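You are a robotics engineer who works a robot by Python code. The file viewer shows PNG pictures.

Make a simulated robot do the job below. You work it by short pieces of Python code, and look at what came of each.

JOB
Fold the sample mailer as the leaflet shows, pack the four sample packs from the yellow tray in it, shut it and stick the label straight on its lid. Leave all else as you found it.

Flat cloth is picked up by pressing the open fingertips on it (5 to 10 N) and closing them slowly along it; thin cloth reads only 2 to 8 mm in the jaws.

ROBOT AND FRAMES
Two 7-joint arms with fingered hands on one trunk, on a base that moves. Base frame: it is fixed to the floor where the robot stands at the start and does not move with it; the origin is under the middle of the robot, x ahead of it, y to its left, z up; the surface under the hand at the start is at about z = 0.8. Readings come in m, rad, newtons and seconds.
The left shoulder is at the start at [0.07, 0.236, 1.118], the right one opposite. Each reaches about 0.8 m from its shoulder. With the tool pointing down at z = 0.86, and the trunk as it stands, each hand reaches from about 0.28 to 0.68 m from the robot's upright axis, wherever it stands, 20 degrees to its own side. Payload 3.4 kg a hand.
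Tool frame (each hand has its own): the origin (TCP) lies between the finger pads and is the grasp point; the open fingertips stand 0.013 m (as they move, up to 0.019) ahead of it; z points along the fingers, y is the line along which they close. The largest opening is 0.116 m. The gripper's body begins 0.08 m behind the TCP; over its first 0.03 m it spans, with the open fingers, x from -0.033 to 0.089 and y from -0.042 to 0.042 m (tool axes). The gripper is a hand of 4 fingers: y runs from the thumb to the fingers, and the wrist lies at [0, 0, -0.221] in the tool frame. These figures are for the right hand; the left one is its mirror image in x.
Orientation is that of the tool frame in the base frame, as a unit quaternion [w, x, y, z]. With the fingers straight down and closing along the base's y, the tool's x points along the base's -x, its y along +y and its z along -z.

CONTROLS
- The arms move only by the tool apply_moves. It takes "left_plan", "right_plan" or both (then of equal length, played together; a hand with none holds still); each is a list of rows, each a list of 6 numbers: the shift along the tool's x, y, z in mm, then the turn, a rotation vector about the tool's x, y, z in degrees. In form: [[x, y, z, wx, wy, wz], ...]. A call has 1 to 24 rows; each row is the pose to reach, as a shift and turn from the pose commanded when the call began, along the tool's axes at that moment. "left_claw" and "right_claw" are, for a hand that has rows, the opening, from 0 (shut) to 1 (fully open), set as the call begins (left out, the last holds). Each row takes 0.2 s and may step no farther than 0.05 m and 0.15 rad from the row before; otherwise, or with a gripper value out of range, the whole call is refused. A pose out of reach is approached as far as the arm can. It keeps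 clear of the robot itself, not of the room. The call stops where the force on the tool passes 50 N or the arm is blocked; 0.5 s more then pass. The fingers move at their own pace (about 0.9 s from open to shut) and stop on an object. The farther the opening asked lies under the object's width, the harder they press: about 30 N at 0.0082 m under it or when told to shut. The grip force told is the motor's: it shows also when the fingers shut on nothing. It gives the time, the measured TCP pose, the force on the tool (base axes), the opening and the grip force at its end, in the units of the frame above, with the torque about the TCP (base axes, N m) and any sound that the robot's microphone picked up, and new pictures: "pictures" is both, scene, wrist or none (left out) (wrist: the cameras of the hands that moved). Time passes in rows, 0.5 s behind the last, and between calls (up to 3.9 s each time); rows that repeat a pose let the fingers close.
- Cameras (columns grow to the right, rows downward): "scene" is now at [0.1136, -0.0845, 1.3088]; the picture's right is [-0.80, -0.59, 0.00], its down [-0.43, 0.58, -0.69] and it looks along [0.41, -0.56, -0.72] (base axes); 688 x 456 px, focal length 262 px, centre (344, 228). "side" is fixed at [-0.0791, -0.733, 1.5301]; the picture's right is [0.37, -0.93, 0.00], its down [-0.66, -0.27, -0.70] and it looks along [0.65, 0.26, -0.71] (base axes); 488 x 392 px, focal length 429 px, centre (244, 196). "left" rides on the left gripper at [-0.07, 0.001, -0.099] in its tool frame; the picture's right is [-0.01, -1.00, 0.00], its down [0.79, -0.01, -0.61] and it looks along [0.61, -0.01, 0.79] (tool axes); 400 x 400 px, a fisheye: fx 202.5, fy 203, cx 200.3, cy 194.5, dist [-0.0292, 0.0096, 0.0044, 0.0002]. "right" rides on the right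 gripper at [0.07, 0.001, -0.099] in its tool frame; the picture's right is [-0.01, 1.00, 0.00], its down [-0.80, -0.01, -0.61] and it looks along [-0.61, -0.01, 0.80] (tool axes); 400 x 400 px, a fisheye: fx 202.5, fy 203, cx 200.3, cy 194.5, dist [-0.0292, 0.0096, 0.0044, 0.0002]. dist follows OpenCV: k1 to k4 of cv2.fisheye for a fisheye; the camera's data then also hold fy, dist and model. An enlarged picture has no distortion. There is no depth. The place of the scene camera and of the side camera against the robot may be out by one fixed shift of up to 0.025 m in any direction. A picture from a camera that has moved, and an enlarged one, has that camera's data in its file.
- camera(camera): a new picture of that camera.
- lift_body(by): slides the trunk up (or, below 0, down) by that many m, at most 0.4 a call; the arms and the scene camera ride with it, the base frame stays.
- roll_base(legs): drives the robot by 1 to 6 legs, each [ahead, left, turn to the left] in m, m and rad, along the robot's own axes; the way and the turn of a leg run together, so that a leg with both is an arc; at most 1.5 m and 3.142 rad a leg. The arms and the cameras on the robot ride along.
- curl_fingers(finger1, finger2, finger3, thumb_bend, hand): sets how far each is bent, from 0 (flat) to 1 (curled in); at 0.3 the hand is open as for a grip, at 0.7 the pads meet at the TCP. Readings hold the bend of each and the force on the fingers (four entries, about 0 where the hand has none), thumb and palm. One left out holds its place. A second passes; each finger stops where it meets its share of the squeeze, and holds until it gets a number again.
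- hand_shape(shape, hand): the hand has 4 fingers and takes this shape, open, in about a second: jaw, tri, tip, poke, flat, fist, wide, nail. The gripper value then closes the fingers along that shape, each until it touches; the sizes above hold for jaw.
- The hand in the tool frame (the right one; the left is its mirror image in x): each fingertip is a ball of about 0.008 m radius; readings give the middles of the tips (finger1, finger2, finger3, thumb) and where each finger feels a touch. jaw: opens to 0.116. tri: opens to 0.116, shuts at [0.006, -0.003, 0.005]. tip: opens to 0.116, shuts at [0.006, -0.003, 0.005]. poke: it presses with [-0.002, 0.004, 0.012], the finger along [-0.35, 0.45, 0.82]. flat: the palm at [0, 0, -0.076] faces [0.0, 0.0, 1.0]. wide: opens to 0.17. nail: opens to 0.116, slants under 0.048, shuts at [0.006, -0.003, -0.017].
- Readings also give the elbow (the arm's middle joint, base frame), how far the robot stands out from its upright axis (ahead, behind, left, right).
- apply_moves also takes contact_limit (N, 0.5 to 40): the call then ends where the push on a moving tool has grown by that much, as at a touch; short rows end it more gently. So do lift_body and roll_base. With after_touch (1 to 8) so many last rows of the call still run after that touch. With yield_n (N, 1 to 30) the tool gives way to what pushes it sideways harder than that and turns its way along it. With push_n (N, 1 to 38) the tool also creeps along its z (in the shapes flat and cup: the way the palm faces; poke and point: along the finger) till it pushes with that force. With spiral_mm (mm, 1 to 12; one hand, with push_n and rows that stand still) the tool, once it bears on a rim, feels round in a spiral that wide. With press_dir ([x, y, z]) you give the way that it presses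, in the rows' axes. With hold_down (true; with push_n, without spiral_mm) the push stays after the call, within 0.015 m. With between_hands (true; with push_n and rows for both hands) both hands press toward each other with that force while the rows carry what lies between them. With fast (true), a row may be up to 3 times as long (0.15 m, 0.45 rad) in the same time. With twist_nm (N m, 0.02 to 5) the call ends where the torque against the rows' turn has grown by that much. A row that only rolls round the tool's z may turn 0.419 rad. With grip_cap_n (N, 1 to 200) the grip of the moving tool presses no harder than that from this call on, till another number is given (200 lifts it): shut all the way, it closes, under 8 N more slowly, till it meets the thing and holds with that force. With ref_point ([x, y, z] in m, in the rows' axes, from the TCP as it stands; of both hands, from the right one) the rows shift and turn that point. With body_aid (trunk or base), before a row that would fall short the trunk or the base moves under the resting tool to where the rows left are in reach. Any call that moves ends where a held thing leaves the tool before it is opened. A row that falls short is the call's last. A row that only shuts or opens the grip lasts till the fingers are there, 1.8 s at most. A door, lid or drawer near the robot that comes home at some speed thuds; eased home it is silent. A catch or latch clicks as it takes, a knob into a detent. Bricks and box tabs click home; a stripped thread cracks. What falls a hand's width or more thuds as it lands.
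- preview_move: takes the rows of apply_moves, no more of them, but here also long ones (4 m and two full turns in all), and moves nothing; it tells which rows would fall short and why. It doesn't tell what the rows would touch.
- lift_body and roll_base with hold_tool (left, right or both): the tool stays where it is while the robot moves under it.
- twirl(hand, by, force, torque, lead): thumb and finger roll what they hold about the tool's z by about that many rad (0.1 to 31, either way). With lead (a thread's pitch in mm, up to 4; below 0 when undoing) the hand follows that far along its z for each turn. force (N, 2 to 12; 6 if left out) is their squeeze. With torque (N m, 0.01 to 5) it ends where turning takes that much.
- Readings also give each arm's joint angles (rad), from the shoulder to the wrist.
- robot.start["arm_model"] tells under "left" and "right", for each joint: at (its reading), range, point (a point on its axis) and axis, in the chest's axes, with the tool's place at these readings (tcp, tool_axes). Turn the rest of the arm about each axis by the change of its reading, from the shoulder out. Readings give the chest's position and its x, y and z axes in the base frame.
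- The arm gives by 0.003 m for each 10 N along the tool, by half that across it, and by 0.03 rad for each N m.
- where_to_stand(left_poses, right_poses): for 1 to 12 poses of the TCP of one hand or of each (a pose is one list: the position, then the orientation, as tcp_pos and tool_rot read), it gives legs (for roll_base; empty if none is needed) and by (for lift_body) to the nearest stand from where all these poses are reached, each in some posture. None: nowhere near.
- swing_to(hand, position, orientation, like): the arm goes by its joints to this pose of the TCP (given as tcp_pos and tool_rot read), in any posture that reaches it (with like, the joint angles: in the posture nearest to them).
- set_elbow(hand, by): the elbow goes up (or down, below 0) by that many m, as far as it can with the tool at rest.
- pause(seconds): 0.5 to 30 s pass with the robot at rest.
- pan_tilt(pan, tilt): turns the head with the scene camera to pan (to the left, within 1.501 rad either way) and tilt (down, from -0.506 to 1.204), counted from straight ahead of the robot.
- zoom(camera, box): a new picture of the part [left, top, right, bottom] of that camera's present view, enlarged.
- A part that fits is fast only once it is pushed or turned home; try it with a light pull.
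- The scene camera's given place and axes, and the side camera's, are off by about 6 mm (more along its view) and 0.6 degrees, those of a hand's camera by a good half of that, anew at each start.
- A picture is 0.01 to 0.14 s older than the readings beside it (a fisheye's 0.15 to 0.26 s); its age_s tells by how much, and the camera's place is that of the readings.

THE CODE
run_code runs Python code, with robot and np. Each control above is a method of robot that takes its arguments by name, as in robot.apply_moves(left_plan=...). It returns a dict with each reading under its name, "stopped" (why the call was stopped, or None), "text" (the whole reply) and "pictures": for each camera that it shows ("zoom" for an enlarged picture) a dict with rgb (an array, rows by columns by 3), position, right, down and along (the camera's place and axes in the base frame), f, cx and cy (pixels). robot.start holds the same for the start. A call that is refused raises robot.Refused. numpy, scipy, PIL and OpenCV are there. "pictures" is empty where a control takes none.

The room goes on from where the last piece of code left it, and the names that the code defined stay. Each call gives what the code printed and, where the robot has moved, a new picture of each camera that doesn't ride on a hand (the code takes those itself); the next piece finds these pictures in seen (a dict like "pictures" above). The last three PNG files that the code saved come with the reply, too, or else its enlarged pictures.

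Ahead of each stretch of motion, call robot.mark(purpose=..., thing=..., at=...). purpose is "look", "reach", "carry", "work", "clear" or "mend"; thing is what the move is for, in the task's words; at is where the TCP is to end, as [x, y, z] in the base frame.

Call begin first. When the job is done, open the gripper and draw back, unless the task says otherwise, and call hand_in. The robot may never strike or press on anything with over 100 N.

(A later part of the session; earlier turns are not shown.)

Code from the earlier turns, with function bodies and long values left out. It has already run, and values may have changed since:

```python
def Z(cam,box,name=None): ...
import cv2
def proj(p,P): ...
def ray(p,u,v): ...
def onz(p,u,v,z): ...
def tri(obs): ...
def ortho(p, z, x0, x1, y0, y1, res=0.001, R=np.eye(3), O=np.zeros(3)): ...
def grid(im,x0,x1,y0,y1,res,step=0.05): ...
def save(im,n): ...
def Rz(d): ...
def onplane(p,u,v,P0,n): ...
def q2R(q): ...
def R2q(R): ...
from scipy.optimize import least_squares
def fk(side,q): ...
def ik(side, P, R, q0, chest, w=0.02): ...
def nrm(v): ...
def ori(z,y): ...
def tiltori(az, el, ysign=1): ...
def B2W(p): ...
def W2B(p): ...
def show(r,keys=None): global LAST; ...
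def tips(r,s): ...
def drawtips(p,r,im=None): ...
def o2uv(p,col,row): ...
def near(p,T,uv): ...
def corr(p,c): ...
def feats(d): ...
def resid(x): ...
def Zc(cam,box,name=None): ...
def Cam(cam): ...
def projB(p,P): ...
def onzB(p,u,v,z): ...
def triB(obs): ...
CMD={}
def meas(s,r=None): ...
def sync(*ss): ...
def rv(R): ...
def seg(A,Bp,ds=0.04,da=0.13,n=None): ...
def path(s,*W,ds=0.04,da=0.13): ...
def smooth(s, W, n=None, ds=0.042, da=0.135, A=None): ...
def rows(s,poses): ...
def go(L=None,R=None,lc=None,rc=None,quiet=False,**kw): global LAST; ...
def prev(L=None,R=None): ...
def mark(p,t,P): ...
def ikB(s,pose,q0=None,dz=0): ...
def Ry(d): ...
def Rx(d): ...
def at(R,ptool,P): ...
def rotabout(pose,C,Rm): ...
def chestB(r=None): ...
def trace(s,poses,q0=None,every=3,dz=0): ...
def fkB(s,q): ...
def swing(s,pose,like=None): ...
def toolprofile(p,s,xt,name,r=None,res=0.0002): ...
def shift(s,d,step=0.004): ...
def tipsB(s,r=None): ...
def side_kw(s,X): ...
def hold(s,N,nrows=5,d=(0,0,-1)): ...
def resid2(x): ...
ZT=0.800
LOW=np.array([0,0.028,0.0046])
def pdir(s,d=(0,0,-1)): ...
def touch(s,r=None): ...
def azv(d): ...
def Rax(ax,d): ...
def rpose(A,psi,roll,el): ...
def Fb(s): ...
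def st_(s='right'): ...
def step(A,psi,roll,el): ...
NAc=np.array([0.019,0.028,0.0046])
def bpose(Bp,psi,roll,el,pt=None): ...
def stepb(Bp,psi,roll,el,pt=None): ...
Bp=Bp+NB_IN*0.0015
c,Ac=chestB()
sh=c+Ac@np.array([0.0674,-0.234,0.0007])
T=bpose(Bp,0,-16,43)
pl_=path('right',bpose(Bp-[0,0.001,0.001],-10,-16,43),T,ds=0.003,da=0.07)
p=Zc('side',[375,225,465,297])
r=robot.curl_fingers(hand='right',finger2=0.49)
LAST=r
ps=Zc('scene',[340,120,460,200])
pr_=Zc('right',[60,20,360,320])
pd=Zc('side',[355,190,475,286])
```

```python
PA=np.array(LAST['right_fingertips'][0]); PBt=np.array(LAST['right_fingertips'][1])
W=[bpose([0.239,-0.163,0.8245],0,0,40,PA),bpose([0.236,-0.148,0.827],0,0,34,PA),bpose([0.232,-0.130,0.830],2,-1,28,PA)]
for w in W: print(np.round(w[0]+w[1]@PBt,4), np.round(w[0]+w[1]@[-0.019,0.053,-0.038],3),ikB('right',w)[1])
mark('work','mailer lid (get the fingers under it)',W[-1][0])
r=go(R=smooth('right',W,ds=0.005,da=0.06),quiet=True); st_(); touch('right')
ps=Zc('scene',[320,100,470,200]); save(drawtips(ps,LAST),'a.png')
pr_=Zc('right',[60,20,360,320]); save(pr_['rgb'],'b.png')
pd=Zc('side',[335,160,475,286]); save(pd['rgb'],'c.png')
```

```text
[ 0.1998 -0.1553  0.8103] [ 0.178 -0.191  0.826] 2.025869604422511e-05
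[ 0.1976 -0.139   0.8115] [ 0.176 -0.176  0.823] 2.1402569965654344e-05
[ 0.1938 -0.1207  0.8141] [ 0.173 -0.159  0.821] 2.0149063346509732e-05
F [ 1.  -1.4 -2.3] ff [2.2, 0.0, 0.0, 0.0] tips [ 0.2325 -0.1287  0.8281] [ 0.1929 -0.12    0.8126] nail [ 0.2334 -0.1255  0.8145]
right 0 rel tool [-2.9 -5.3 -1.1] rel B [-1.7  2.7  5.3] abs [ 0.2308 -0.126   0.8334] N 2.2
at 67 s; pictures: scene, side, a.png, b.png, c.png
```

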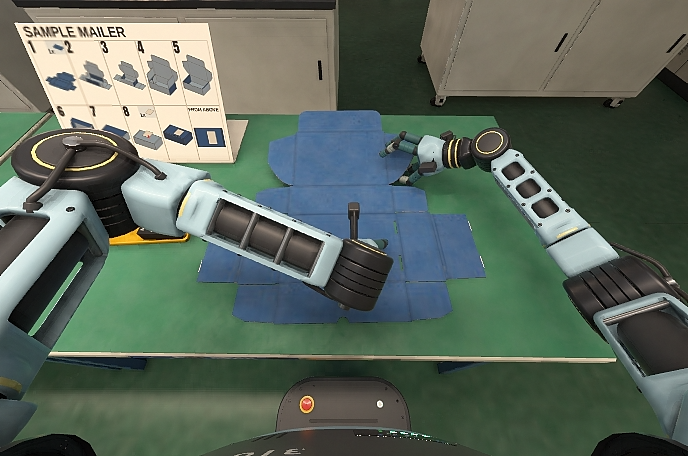

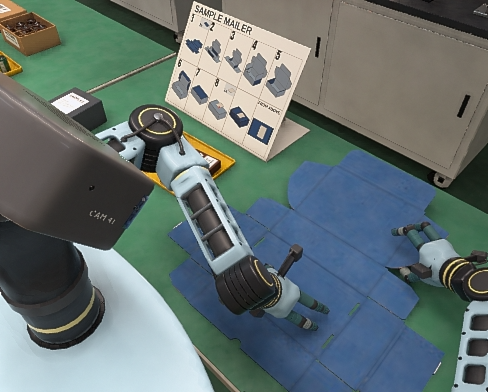

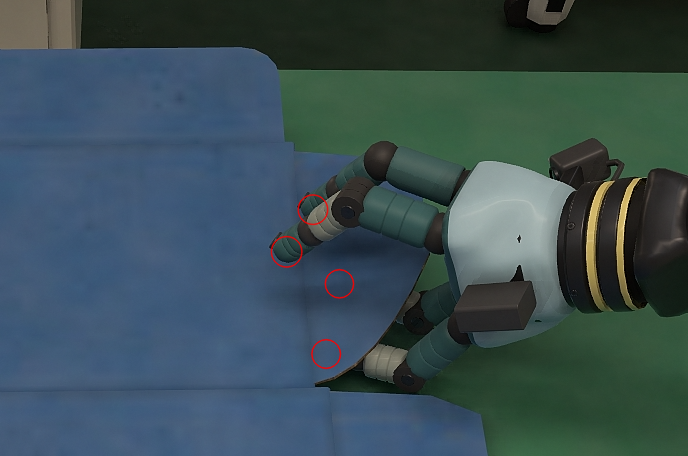

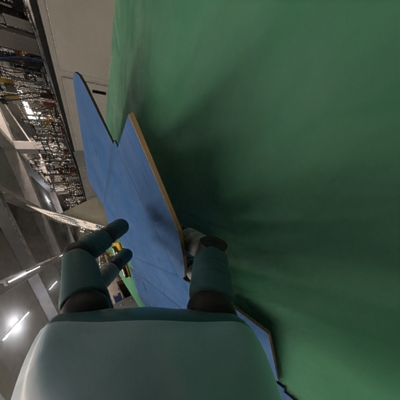

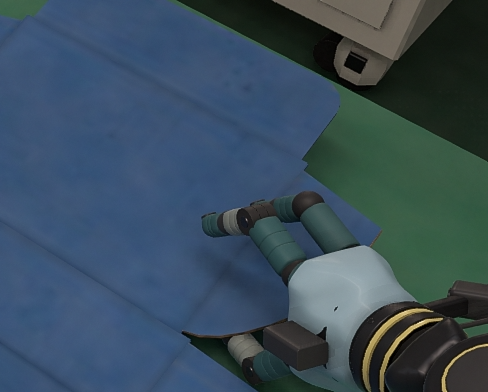

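```python
PAN={'base':(None,None,None,[(-.0845,-.13),(-.0845,.13),(.0845,.13),(.0845,-.13)]),
'back':('base',(.0845,0),(1,0),[(.0845,-.126),(.0845,.126),(.165,.126),(.165,-.126)]),
'lid':('back',(.165,0),(1,0),[(.165,-.118),(.165,.118),(.33,.118),(.33,-.118)]),
'tuck':('lid',(.33,0),(1,0),[(.33,-.113),(.33,.113),(.385,.113),(.398,.106),(.404,.093),(.404,-.093),(.398,-.106),(.385,-.113)]),
'front':('base',(-.0845,0),(-1,0),[(-.0845,-.126),(-.0845,.126),(-.163,.126),(-.163,-.126)])}
for s_,g in (('L',1),('R',-1)):
    M=lambda L:[(a,g*b) for a,b in L]
    PAN['dust'+s_]=('lid',(0,g*.118),(0,g),M([(.166,.118),(.172,.137),(.186,.153),(.2,.165),(.237,.1875),(.30,.1875),(.322,.118)]))
    PAN['earB'+s_]=('back',(0,g*.126),(0,g),M([(.087,.126),(.088,.203),(.091,.2065),(.146,.2065),(.158,.181),(.162,.126)]))
    PAN['earF'+s_]=('front',(0,g*.126),(0,g),M([(-.087,.126),(-.088,.203),(-.091,.2065),(-.144,.2065),(-.157,.181),(-.161,.126)]))
    PAN['side'+s_]=('base',(0,g*.13),(0,g),M([(-.086,.13),(-.086,.209),(.086,.209),(.086,.13)]))
    PAN['spine'+s_]=('side'+s_,(0,g*.209),(0,g),M([(-.082,.209),(-.082,.2155),(.082,.2155),(.082,.209)]))
    PAN['inner'+s_]=('spine'+s_,(0,g*.2155),(0,g),M([(-.082,.2155),(-.079,.292),(.079,.292),(.082,.2155)]))
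ST={k:0.0 for k in PAN if k!='base'}; ST.update(a=0.0,b=0.002,yaw=1.5,z=ZT+0.001,pitch=0.0,roll=0.0)
def frame(k,S=None):
    S=S or ST
    if k=='base': return Rz(S['yaw'])@Ry(S['pitch'])@Rx(S['roll']),np.array([S['a'],S['b'],S['z']])
    par,h,d,_=PAN[k]; R,t=frame(par,S); h=np.array([*h,0]); ax=np.cross([*d,0],[0,0,1])
    Rk=cv2.Rodrigues(ax*np.radians(S[k]))[0]
    return R@Rk, R@(h-Rk@h)+t
def pt(k,a,b,n=0.0,S=None):
    R,t=frame(k,S); return R@np.array([a,b,n])+t
def overlay(p,S=None,r=None,name=None,tipsToo=True):
    im=p['rgb'].copy()
    for k in PAN:
        uv=projB(p,np.array([pt(k,*q,0.001,S) for q in PAN[k][3]]))
        if np.all(np.isfinite(uv)) and np.abs(uv).max()<2e4: cv2.polylines(im,[np.round((uv-.5)*16).astype(np.int32)],True,(255,255,0),1,cv2.LINE_AA,4)
    if tipsToo: im=drawtips(p,r or LAST,im)
    if name: save(im,name)
    return im
def fit(obs,keys,prior=1e-2):
    sc={k:(0.001 if k in 'abz' and len(k)==1 else 1.0) for k in keys}; x0=np.array([ST[k]/sc[k] for k in keys])
    def f(x):
        S=dict(ST); S.update({k:v*sc[k] for k,v in zip(keys,x)})
        o=[]
        for p,k,a,b,u,v in obs:
            P=pt(k,a,b,0.001,S); o+=list((projB(p,P)-[u,v])/p['f']*np.linalg.norm(B2W(P)-p['position'])*1000)
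        return np.r_[o,prior*(x-x0)]
    s=least_squares(f,x0); ST.update({k:v*sc[k] for k,v in zip(keys,s.x)})
    print({k:round(float(ST[k]),4 if sc[k]<1 else 1) for k in keys},'res mm',np.round(s.fun[:2*len(obs)],1))
ps=Zc('scene',[240,95,500,335]); ST.update(back=8,lid=8,dustR=8)
overlay(ps,name='a.png'); save(ps['rgb'],'b.png')
```

```text
at 67 s; pictures: a.png, b.png
```

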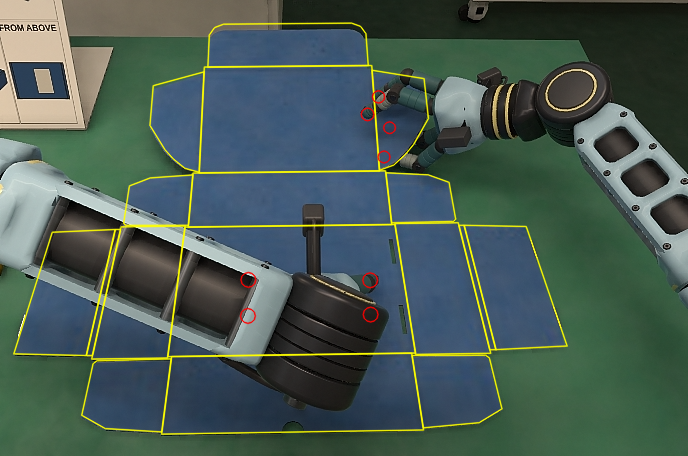

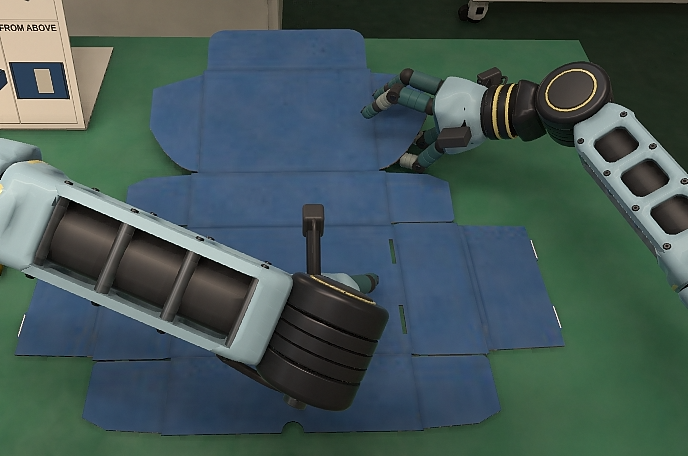

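```python
fit([(ps,'innerR',.079,-.292,526,227),(ps,'innerR',-.079,-.292,563,347),(ps,'innerL',-.079,.292,16,355),(ps,'front',-.163,.126,163,434),(ps,'front',-.163,-.126,423,429),
     (ps,'lid',.165,-.118,384,171),(ps,'lid',.165,.118,198,172),(ps,'dustL',.30,.1875,153,89),(ps,'lid',.33,.118,205,70),(ps,'lid',.33,-.118,370,68)],['a','b','yaw','back','lid'])
def inframe(k,pose,S=None):
    R,t=frame(k,S); return R@pose[0]+t,R@pose[1]
def toframe(k,pose,S=None):
    R,t=frame(k,S); return R.T@(pose[0]-t),R.T@pose[1]
cur=toframe('lid',CMD['right']); print(cur[0]+cur[1]@LOW,np.round(cur[1],2))
def lidpose(th,dl,az,el,a=0.212,b=-0.120):
    S=dict(ST,back=th,lid=dl); return inframe('lid',at(tiltori(az,el,1),LOW,[a,b,-0.0095]),S)
def arcback(th):
    return lidpose(th,np.interp(th,[8,25],[6,10]),np.interp(th,[10,30,60,100],[62,68,84,98]),np.interp(th,[10,30,60],[22,14,9]))
ths=np.arange(12,126,5); full=[arcback(t) for t in ths]
trace('right',full,every=3)
for t in (60,90,110,120): w=arcback(t); print(t,'wrist',np.round(w[0]-0.221*w[1][:,2],3),'upper tips',np.round(w[0]+w[1]@[0,-0.028,0.005],3))
r=prev(R=full)
```

```text
{'a': -0.0003, 'b': 0.002, 'yaw': 1.6, 'back': 10.0, 'lid': 2.7} res mm [ 0.2 -0.7  5.1 -1.3 -2.8 -0.7 -1.4  0.6  0.8  1.2 -5.7 -1.6  0.8 -0.
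  1.4 -1.6 -0.3  0.3  1.3  0.8]
[ 0.21117493 -0.13243035 -0.00293136] [[ 0.84 -0.43  0.31]
 [-0.49 -0.4   0.77]
 [-0.21 -0.81 -0.55]]
0 [ 0.207 -0.107  0.851] [ 0.54  0.44 -0.44  1.21  1.87 -0.83  1.48] 0.0 0.0 elb [-0.2  -0.35  0.92]
3 [ 0.186 -0.11   0.881] [ 0.48  0.37 -0.27  1.17  2.03 -1.02  0.98] 0.0 0.0 elb [-0.21 -0.33  0.9 ]
6 [ 0.162 -0.112  0.904] [ 0.49  0.37 -0.23  1.16  2.07 -1.2   0.7 ] 0.0 0.0 elb [-0.21 -0.33  0.9 ]
9 [ 0.132 -0.114  0.919] [ 0.49  0.4  -0.22  1.22  2.06 -1.32  0.49] 0.0 0.0 elb [-0.21 -0.34  0.91]
12 [ 0.1   -0.115  0.927] [ 0.4   0.45 -0.18  1.4   2.03 -1.34  0.31] 0.0 0.0 elb [-0.23 -0.35  0.9 ]
15 [ 0.067 -0.116  0.926] [ 0.27  0.48 -0.13  1.59  1.98 -1.31  0.12] 0.0 0.0 elb [-0.26 -0.36  0.89]
18 [ 0.036 -0.117  0.916] [ 0.11  0.49 -0.06  1.76  1.93 -1.27 -0.12] 0.0 0.0 elb [-0.3  -0.37  0.88]
21 [ 0.008 -0.118  0.899] [-0.03  0.43  0.01  1.82  1.94 -1.29 -0.45] 0.0 0.0 elb [-0.33 -0.36  0.87]
22 [-0.001 -0.118  0.892] [-0.07  0.41  0.03  1.82  1.95 -1.3  -0.57] 0.0 0.0 elb [-0.34 -0.35  0.87]
60 wrist [ 0.092 -0.333  0.912] upper tips [ 0.101 -0.106  0.931]
90 wrist [ 0.03  -0.335  0.935] upper tips [ 0.034 -0.108  0.919]
110 wrist [-0.019 -0.335  0.917] upper tips [-0.003 -0.109  0.893]
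120 wrist [-0.038 -0.335  0.896] upper tips [-0.017 -0.109  0.876]
every row is in reach
right fingertips at the last pose, as now bent (base frame): [[0.351, -0.746, 0.917], [0.384, -0.769, 0.902], [0.343, -0.742, 0.857], [0.322, -0.727, 0.885]]
at 67 s; pictures: scene, side
```

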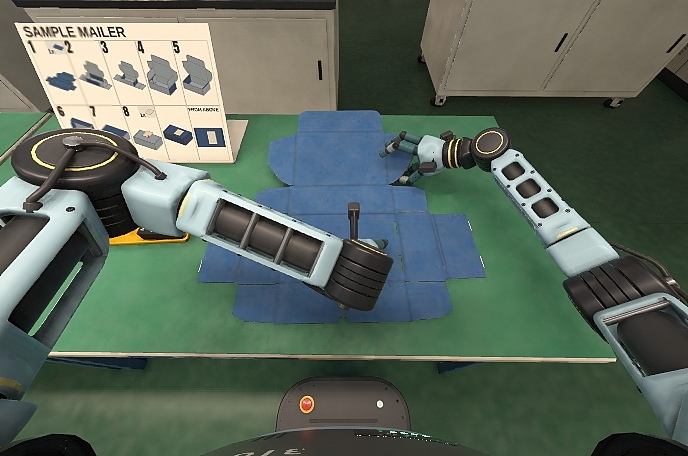

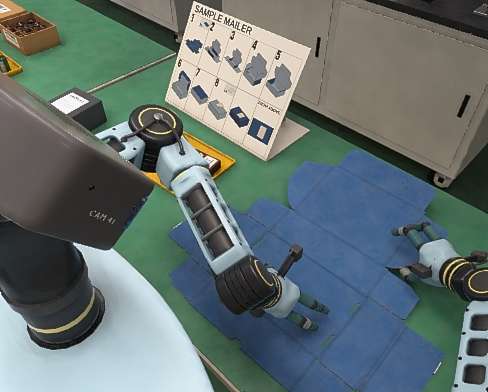

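```python
print('elbow',W2B(LAST['right_elbow']))
pl_=smooth('right',[arcback(t) for t in (16,25,35,45,55)],ds=0.015,da=0.09)
mark('work','mailer back wall (fold it up)',pl_[-1][0])
r=go(R=pl_,rc=0.35,quiet=True); st_(); touch('right'); print('elbow',W2B(LAST['right_elbow']),LAST['right_joint angles'],Fb('left'))
ST.update(back=55,lid=10)
ps=Zc('scene',[230,40,500,300]); overlay(ps,name='a.png')
pd=Zc('side',[230,110,488,330]); overlay(pd,name='b.png')
```

```text
elbow [-0.16952239 -0.36220537  0.9564    ]
F [ 2.4 -2.2 -0.8] ff [2.2, 0.2, 0.0, 0.0] tips [ 0.1693 -0.1171  0.9214] [ 0.1538 -0.1104  0.8883] nail [ 0.1734 -0.1069  0.9211]
right 0 rel tool [-0.4 -5.1  1.2] rel B [-4.4  2.   2. ] abs [ 0.1649 -0.1152  0.9234] N 2.2
elbow [-0.21117276 -0.33848414  0.9042    ] [0.48, 0.396, -0.223, 1.229, 2.07, -1.293, 0.522] [ 2.20335802  3.59933514 32.2       ]
at 71 s; pictures: scene, side, a.png, b.png
```

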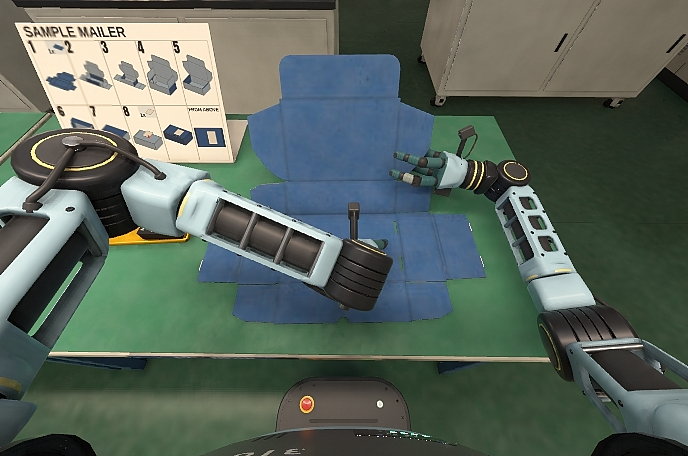

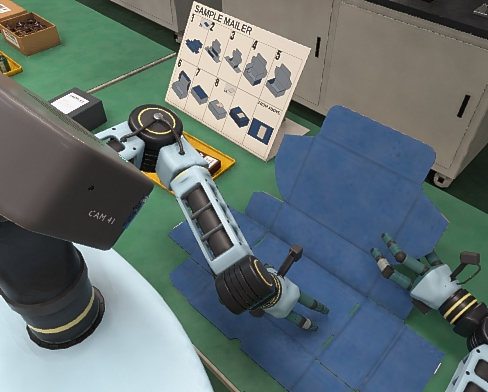

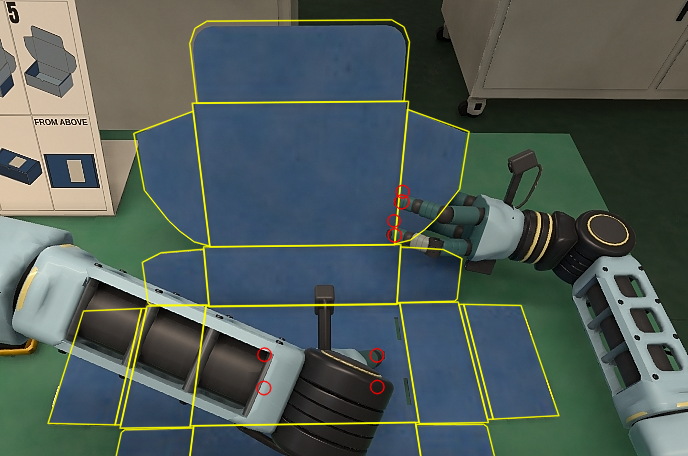

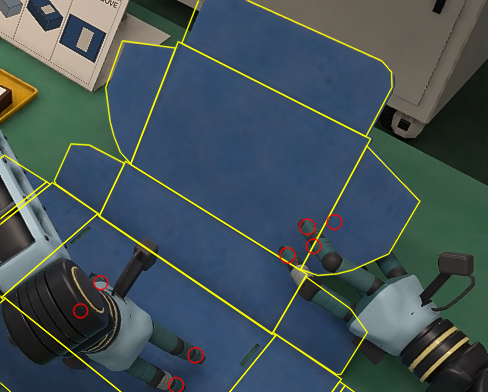

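```python
def arcback(th,dl=7): return lidpose(th,dl,np.interp(th,[10,30,60,100],[62,68,84,98]),np.interp(th,[10,30,60],[22,14,9]))
pl_=smooth('right',[arcback(t) for t in (65,75,85,95,105)],ds=0.015,da=0.09)
mark('work','mailer back wall (fold it up)',pl_[-1][0])
r=go(R=pl_,quiet=True); st_(); touch('right'); print('elbow',W2B(LAST['right_elbow']),Fb('left'))
ST.update(back=105,lid=7)
pd=Zc('side',[150,90,488,362]); overlay(pd,name='a.png')
r=go(R=smooth('right',[arcback(t) for t in (100,94)],ds=0.012,da=0.09),quiet=True); st_(); touch('right')
ST.update(back=92,lid=2)
ps=Zc('scene',[150,0,520,330]); overlay(ps,name='b.png')
pd=Zc('side',[150,90,488,362]); overlay(pd,name='c.png')
```

```text
F [ 1.6 -0.4  0.4] ff [1.5, 0.0, 0.0, 0.0] tips [ 0.0509 -0.1117  0.9424] [ 0.0653 -0.1182  0.9081] nail [ 0.0539 -0.1032  0.9427]
right 0 rel tool [ 0.3 -5.6 -2.2] rel B [-5.6 -1.4 -1.8] abs [ 0.0453 -0.1131  0.9406] N 1.5
elbow [-0.30364443 -0.37416901  0.8831    ] [ 2.74186147  3.60308141 30.9       ]
F [-0.4 -0.4  0.3] ff [0.8, 0.0, 0.0, 0.0] tips [ 0.0799 -0.1123  0.9464] [ 0.087  -0.1179  0.9097] nail [ 0.0822 -0.104   0.9462]
right 0 rel tool [ 0.1 -7.  -1.9] rel B [-7.1 -0.9 -1.2] abs [ 0.0728 -0.1132  0.9452] N 0.8
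at 75 s; pictures: scene, side, a.png, b.png, c.png
```

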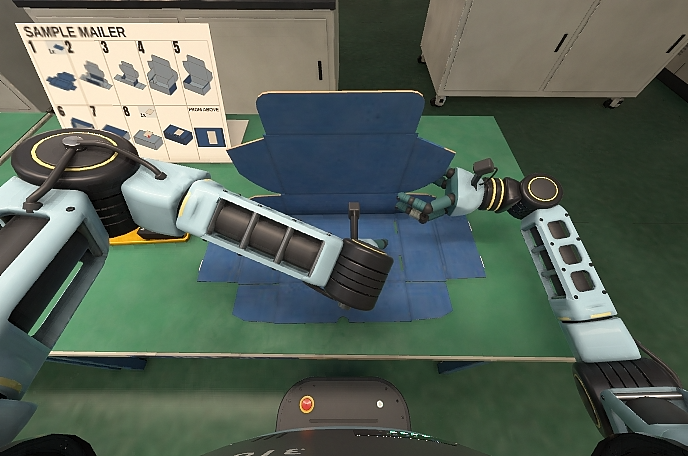

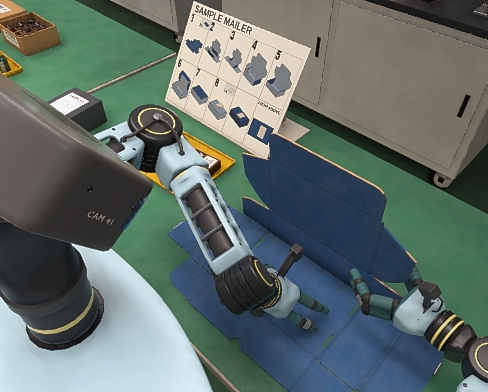

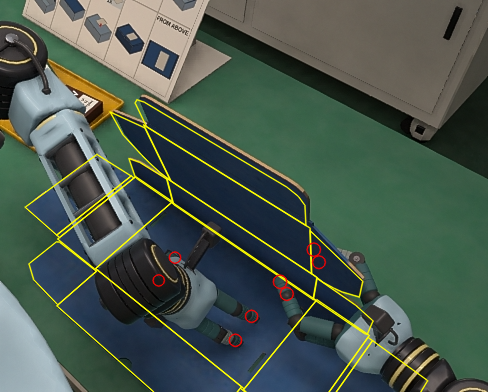

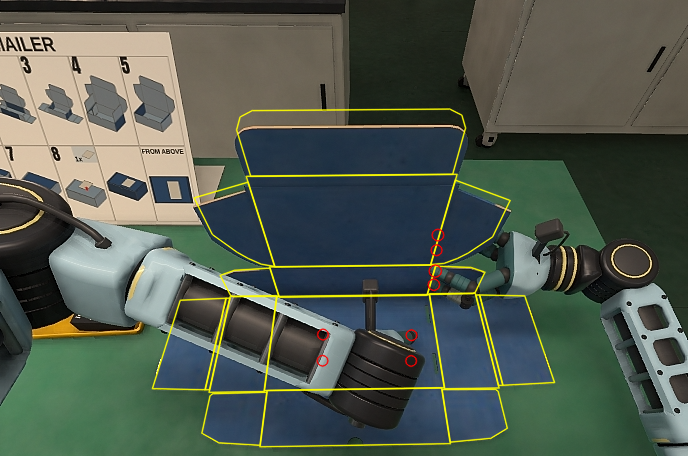

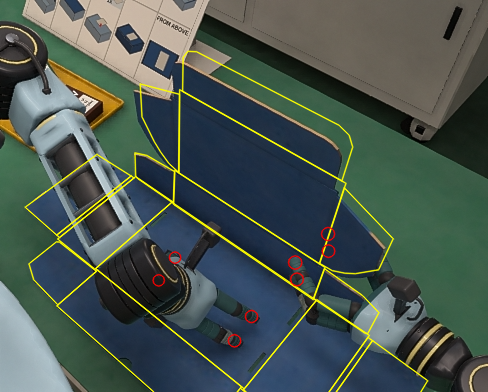

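```python
for k in ('L','R'):
    g=1 if k=='L' else -1
    PAN['inner'+k]=('spine'+k,(0,g*.2155),(0,g),[(-.082,g*.2155),(-.079,g*.2905),(.079,g*.2905),(.082,g*.2155)])
ps=Zc('scene',[215,75,475,248]); pd=Zc('side',[225,120,435,290])
save(ps['rgb'],'a.png'); save(pd['rgb'],'b.png')
```

```text
at 75 s; pictures: a.png, b.png
```

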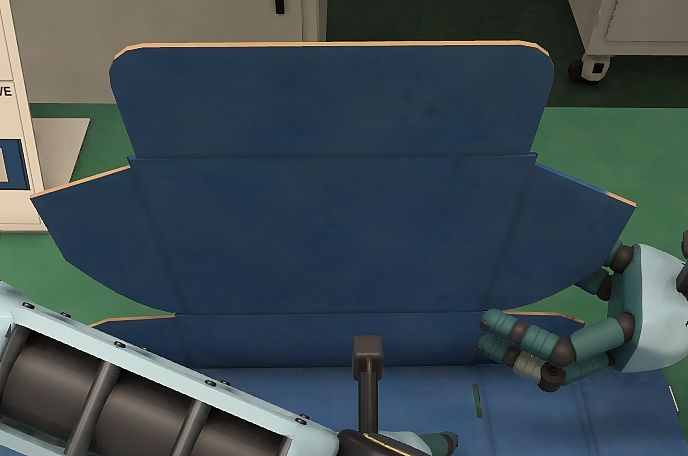

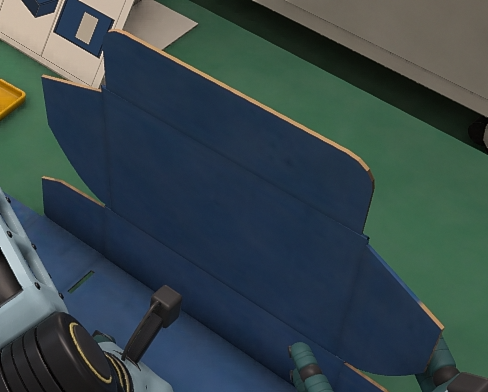

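```python
fit([(ps,'dustL',.30,.1875,31,199),(ps,'dustR',.30,-.1875,636,207),(ps,'lid',.33,.118,128,159),(ps,'lid',.33,-.118,537,155),(ps,'back',.165,.122,176,316),(ps,'dustL',.237,.1875,65,260),
(pd,'dustL',.30,.1875,42,78),(pd,'dustR',.30,-.1875,441,330),(pd,'lid',.33,-.118,367,238),(pd,'back',.165,.122,105,207),(pd,'earBL',.146,.2065,42,179),(pd,'dustL',.237,.1875,48,124)],['back','lid','dustR','dustL'])
overlay(ps,name='a.png');
```

```text
{'back': 95.3, 'lid': 2.9, 'dustR': 11.1, 'dustL': 0.3} res mm [-2.7 -1.2  2.3  0.3 -0.3 -0.1  0.5 -0.1  3.5  0.1 -0.6  0.7 -1.6 -3.
  0.7  0.5  0.8  0.6  1.9  1.1 -1.1 -1.6 -0.9 -0.1]
at 75 s; pictures: a.png
```

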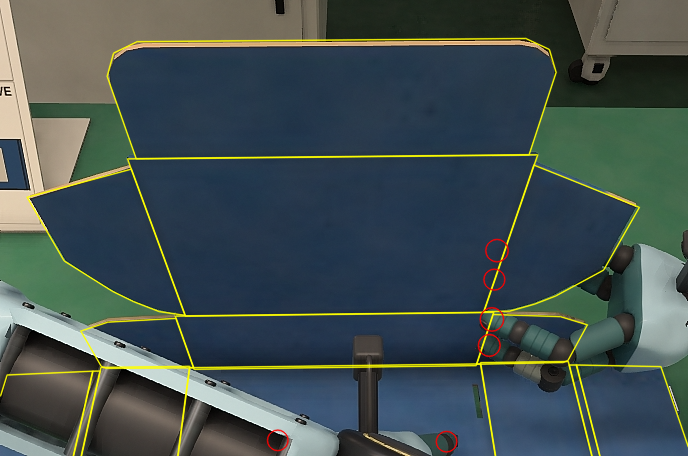

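```python
r=go(R=smooth('right',[arcback(88,4),arcback(79,1)],ds=0.012,da=0.09),quiet=True); st_(); touch('right')
ST.update(back=83,lid=0)
ps=Zc('scene',[215,55,475,228]); pd=Zc('side',[235,100,445,280])
overlay(ps,name='a.png'); overlay(pd,name='b.png');
```

```text
F [-0.6  0.9  0.4] ff [0.5, 0.0, 0.0, 0.0] tips [ 0.1253 -0.1125  0.9413] [ 0.1187 -0.1148  0.9042] nail [ 0.1277 -0.1041  0.9409]
right 0 rel tool [ 0.1 -7.2 -0.7] rel B [-7.1  0.2  1.4] abs [ 0.1182 -0.1123  0.9427] N 0.5
at 76 s; pictures: scene, side, a.png, b.png
```

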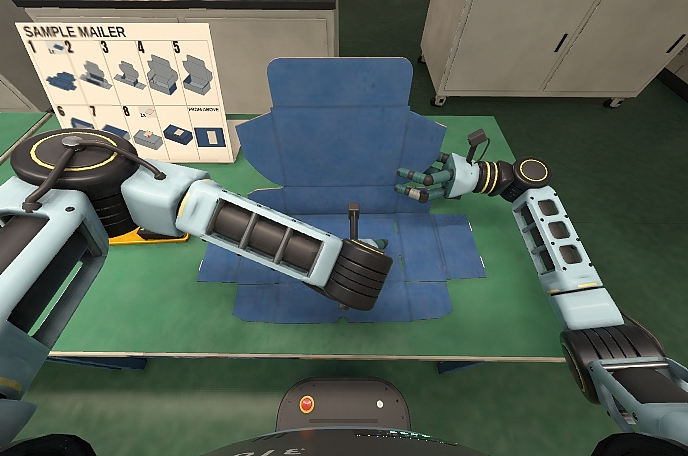

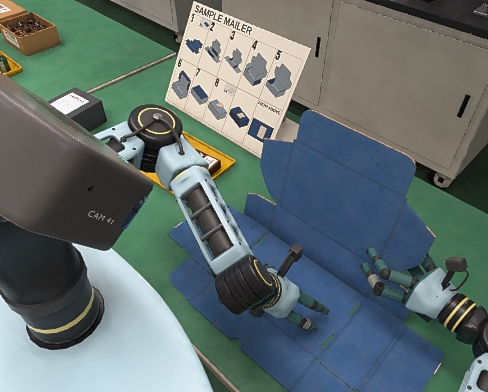

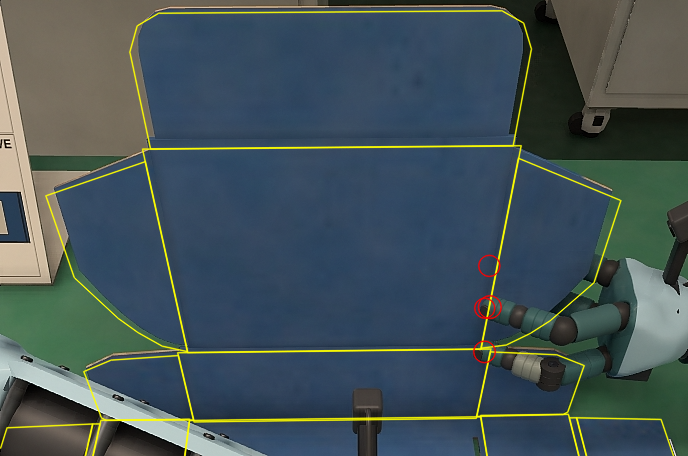

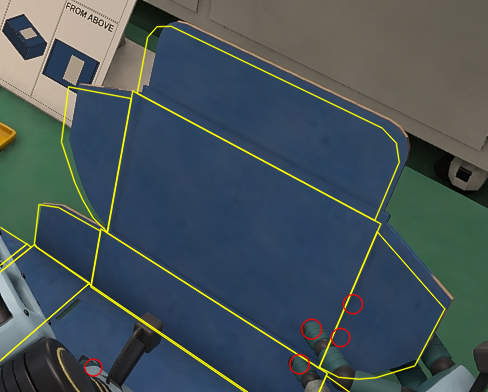

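```python
sync('left')
RV=tiltori(0,90,1)
HL=at(RV,[0,0,0.005],pt('innerL',0.0,0.252)+[0,0,0.009+0.006])
P,R=CMD['left']
pl=smooth('left',[(P+[-0.005,0.005,0.03],R),(np.array([-0.02,0.14,0.87]),Rz(45)@ori([0.3,0,-0.95],[0,1,0])),(HL[0]+[0,0,0.025],RV),HL],da=0.13)
pr=smooth('right',[arcback(70,0),arcback(57,0)],n=5)
trace('left',pl,every=5)
mark('reach','mailer side panel (hold it down)',HL[0])
r=go(pl,pr,quiet=True); st_(); touch('right')
r=hold('left',20,6); print(np.round(tipsB('left'),4))
ST.update(back=62,lid=0)
ps=Zc('scene',[190,35,500,330]); pd=Zc('side',[200,90,470,330])
overlay(ps,name='a.png'); overlay(pd,name='b.png');
```

```text
0 [-0.034 -0.011  0.856] [ 1.52  0.25 -1.8   2.13 -2.3   1.61  0.4 ] 0.0 0.0 elb [-0.09  0.28  1.1 ]
5 [-0.024  0.105  0.87 ] [ 1.49  0.6  -1.64  2.16 -2.01  1.71  0.59] 0.0 0.0 elb [-0.12  0.36  1.1 ]
10 [-0.012  0.214  0.865] [ 1.44  0.98 -1.54  2.1  -1.8   1.62  0.72] 0.0 0.0 elb [-0.19  0.45  1.09]
14 [-0.007  0.254  0.821] [ 1.34  1.11 -1.54  1.98 -1.74  1.45  0.87] 0.0 0.0 elb [-0.22  0.47  1.08]
OFF left [ 0.0035 -0.0002 -0.0062] [-0.001  0.004 -0.014]
F [-0.8 -0.4  0.3] ff [0.1, 0.0, 0.0, 0.0] tips [ 0.1763 -0.1167  0.9173] [ 0.1546 -0.1138  0.8858] nail [ 0.1779 -0.1083  0.917 ]
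right no touch
t 82.3 stopped None
left P [-0.0035  0.2528  0.814 ] z [ 0.  0. -1.] y [-1.    0.01 -0.  ] F [ 0.   2.8 18.2] w 0.1157 g 0.1 ff [6.1, 4.5, 3.9, 0.1, 4.6, 0.0]
right P [ 0.1418 -0.1152  0.919 ] z [0.18 0.98 0.02] y [ 0.82 -0.14 -0.56] F [ 0.1  0.2 -0.2] w 0.0409 g 0.0 ff [0.1, 0.1, 0.0, 0.0, 0.0, 0.0]
  > left joints allow a turn about the tool's z of: [3.84, -2.094]
[[-0.0697  0.2729  0.8101]
 [-0.0703  0.2357  0.8103]
 [ 0.0617  0.233   0.8094]
 [ 0.0627  0.2703  0.8093]]
at 82 s; pictures: scene, side, a.png, b.png
```

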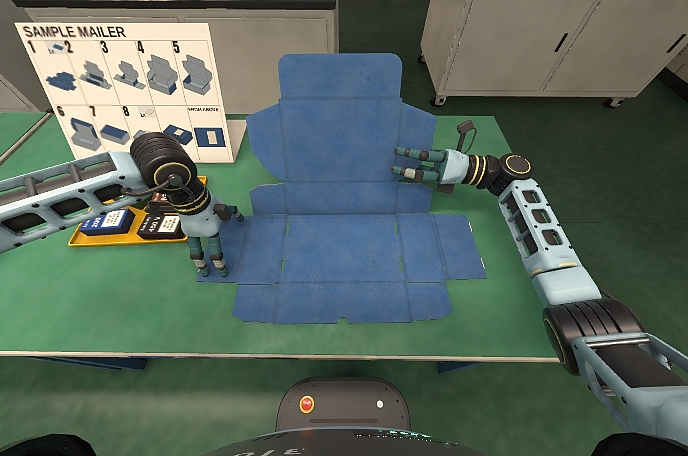

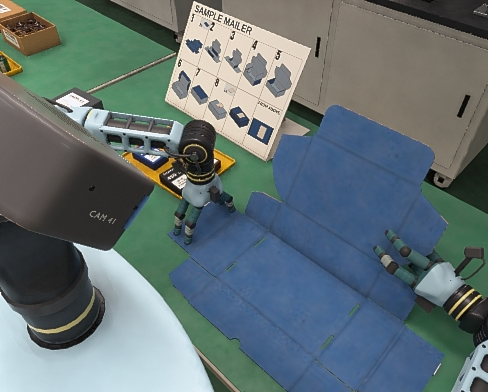

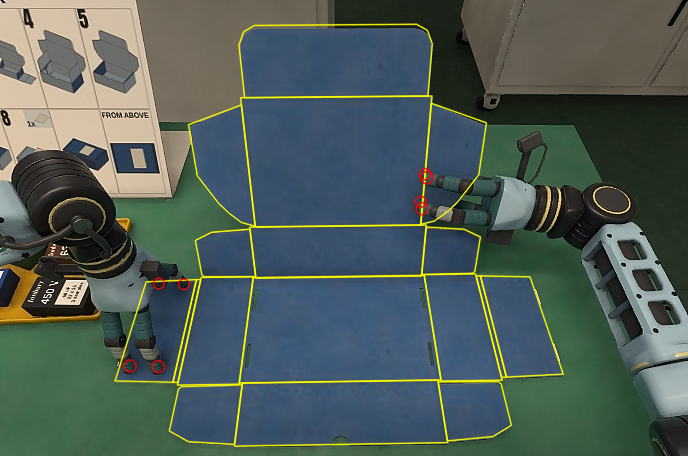

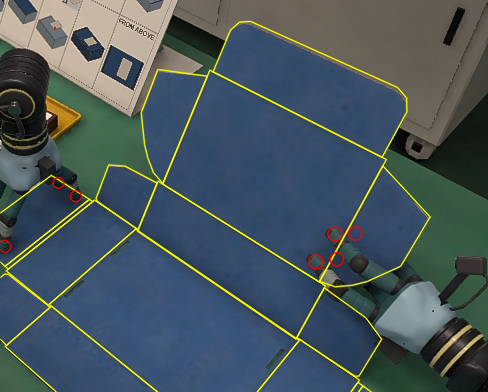

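```python
def arcback(th,dl=7): return lidpose(th,dl,np.interp(th,[10,30,60,100,130],[62,68,84,98,102]),np.interp(th,[10,30,60,100,130],[22,14,9,7,0]),a=np.interp(th,[90,130],[0.212,0.222]),b=np.interp(th,[90,130],[-0.120,-0.128]))
def handpts(s,pose,w=0.028):
    g=1 if s=='right' else -1
    pipy=np.interp(w,[0.008,0.028,0.066],[0.040,0.051,0.055])
    D={'tip':[[sx*0.019,sy*w,0.005] for sx in(1,-1) for sy in(1,-1)],'pip':[[sx*0.019,sy*pipy,-0.037] for sx in(1,-1) for sy in(1,-1)],
       'palm':[[sx*0.033,sy*0.042,-0.085] for sx in(1,-1) for sy in(1,-1)],'box':[[-g*0.055,sy*0.008,z] for sy in(1,-1) for z in(-0.075,-0.11)],'cam':[[g*0.089,sy*0.012,z] for sy in(1,-1) for z in(-0.085,-0.115)],'wrist':[[0,0,-0.221]]}
    return {k:np.array(v)@pose[1].T+pose[0] for k,v in D.items()}
for t in (110,120,128):
    H=handpts('right',arcback(t)); print(t,{k:round(v[:,2].min(),3) for k,v in H.items()})
full=smooth('right',[arcback(t) for t in (65,80,95,110,120,128)],ds=0.02,da=0.1)
trace('right',full,every=4); r=prev(R=full)
S=dict(ST,back=128,lid=7); print(pt('tuck',.404,0,0,S),pt('dustL',.30,.1875,0,S)); print({k:np.round(v[:,1].min(),3) for k,v in handpts('left',meas('left'),0.066).items()})
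```

```text
110 {'tip': np.float64(0.885), 'pip': np.float64(0.878), 'palm': np.float64(0.875), 'box': np.float64(0.871), 'cam': np.float64(0.997), 'wrist': np.float64(0.938)}
120 {'tip': np.float64(0.871), 'pip': np.float64(0.862), 'palm': np.float64(0.863), 'box': np.float64(0.865), 'cam': np.float64(0.977), 'wrist': np.float64(0.931)}
128 {'tip': np.float64(0.858), 'pip': np.float64(0.848), 'palm': np.float64(0.851), 'box': np.float64(0.859), 'cam': np.float64(0.957), 'wrist': np.float64(0.922)}
0 [ 0.134 -0.114  0.921] [ 0.51  0.43 -0.25  1.22  2.06 -1.32  0.59] 0.0 0.0 elb [-0.21 -0.34  0.91]
4 [ 0.095 -0.116  0.928] [ 0.4   0.47 -0.19  1.42  2.03 -1.34  0.31] 0.0 0.0 elb [-0.23 -0.36  0.9 ]
8 [ 0.05  -0.119  0.924] [ 0.22  0.52 -0.11  1.67  1.97 -1.32  0.04] 0.0 0.0 elb [-0.28 -0.37  0.89]
12 [ 0.005 -0.126  0.907] [ 0.03  0.53 -0.01  1.83  1.93 -1.34 -0.32] 0.0 0.0 elb [-0.32 -0.38  0.88]
14 [-0.015 -0.13   0.892] [-0.07  0.52  0.04  1.89  1.91 -1.35 -0.53] 0.0 0.0 elb [-0.34 -0.38  0.88]
every row is in reach
right fingertips at the last pose, as now bent (base frame): [[0.34, -0.75, 0.924], [0.361, -0.767, 0.897], [0.324, -0.753, 0.857], [0.302, -0.735, 0.883]]
[-0.13429327 -0.00166638  1.03343339] [-0.06613551  0.18776224  0.95965419]
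{'tip': np.float64(0.233), 'pip': np.float64(0.233), 'palm': np.float64(0.219), 'box': np.float64(0.197), 'cam': np.float64(0.341), 'wrist': np.float64(0.252)}
at 82 s; pictures: scene, side
```

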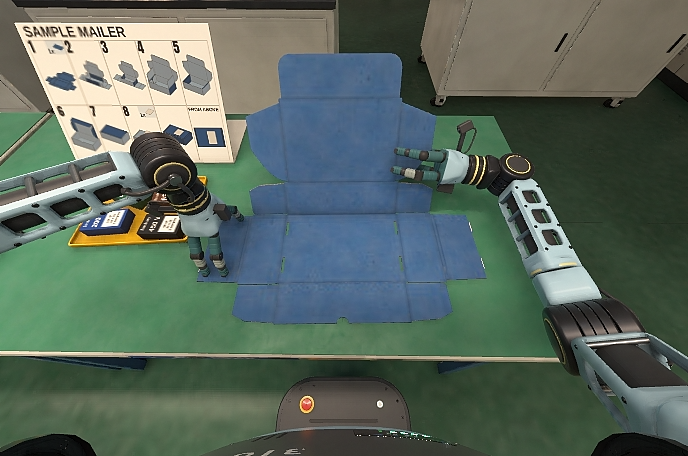

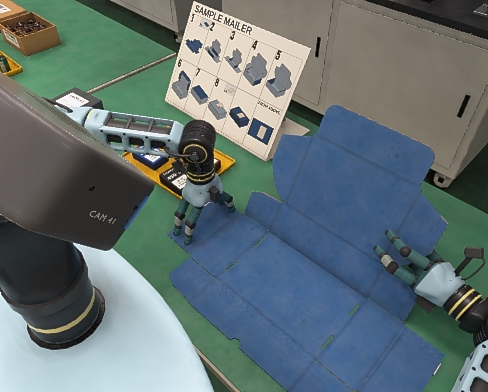

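```python
mark('work','mailer back wall (overbend the crease)',full[-1][0])
r=go(R=full,quiet=True); st_(); touch('right')
ST.update(back=129,lid=6)
pd=Zc('side',[150,120,488,392]); overlay(pd,name='a.png')
r=go(R=smooth('right',[arcback(118,5),arcback(100,3),arcback(81,0)],ds=0.02,da=0.1),quiet=True); st_(); touch('right')
ST.update(back=86,lid=1)
ps=Zc('scene',[215,55,475,228]); pd=Zc('side',[225,100,445,280])
overlay(ps,name='b.png'); overlay(pd,name='c.png');
```

```text
F [0.5 0.3 0.8] ff [1.7, 0.0, 0.1, 0.0] tips [-0.0074 -0.1211  0.9237] [ 0.0185 -0.1302  0.8969] nail [-0.0058 -0.1128  0.9224]
right 0 rel tool [-0.1 -6.9  1. ] rel B [-4.7  0.9 -5.1] abs [-0.0121 -0.1202  0.9186] N 1.7
F [ 1.  -0.5  0.9] ff [0.1, 0.1, 0.0, 0.0] tips [ 0.1187 -0.1157  0.9448] [ 0.1128 -0.1175  0.9073] nail [ 0.1209 -0.1062  0.9441]
right no touch
at 89 s; pictures: scene, side, a.png, b.png, c.png
```

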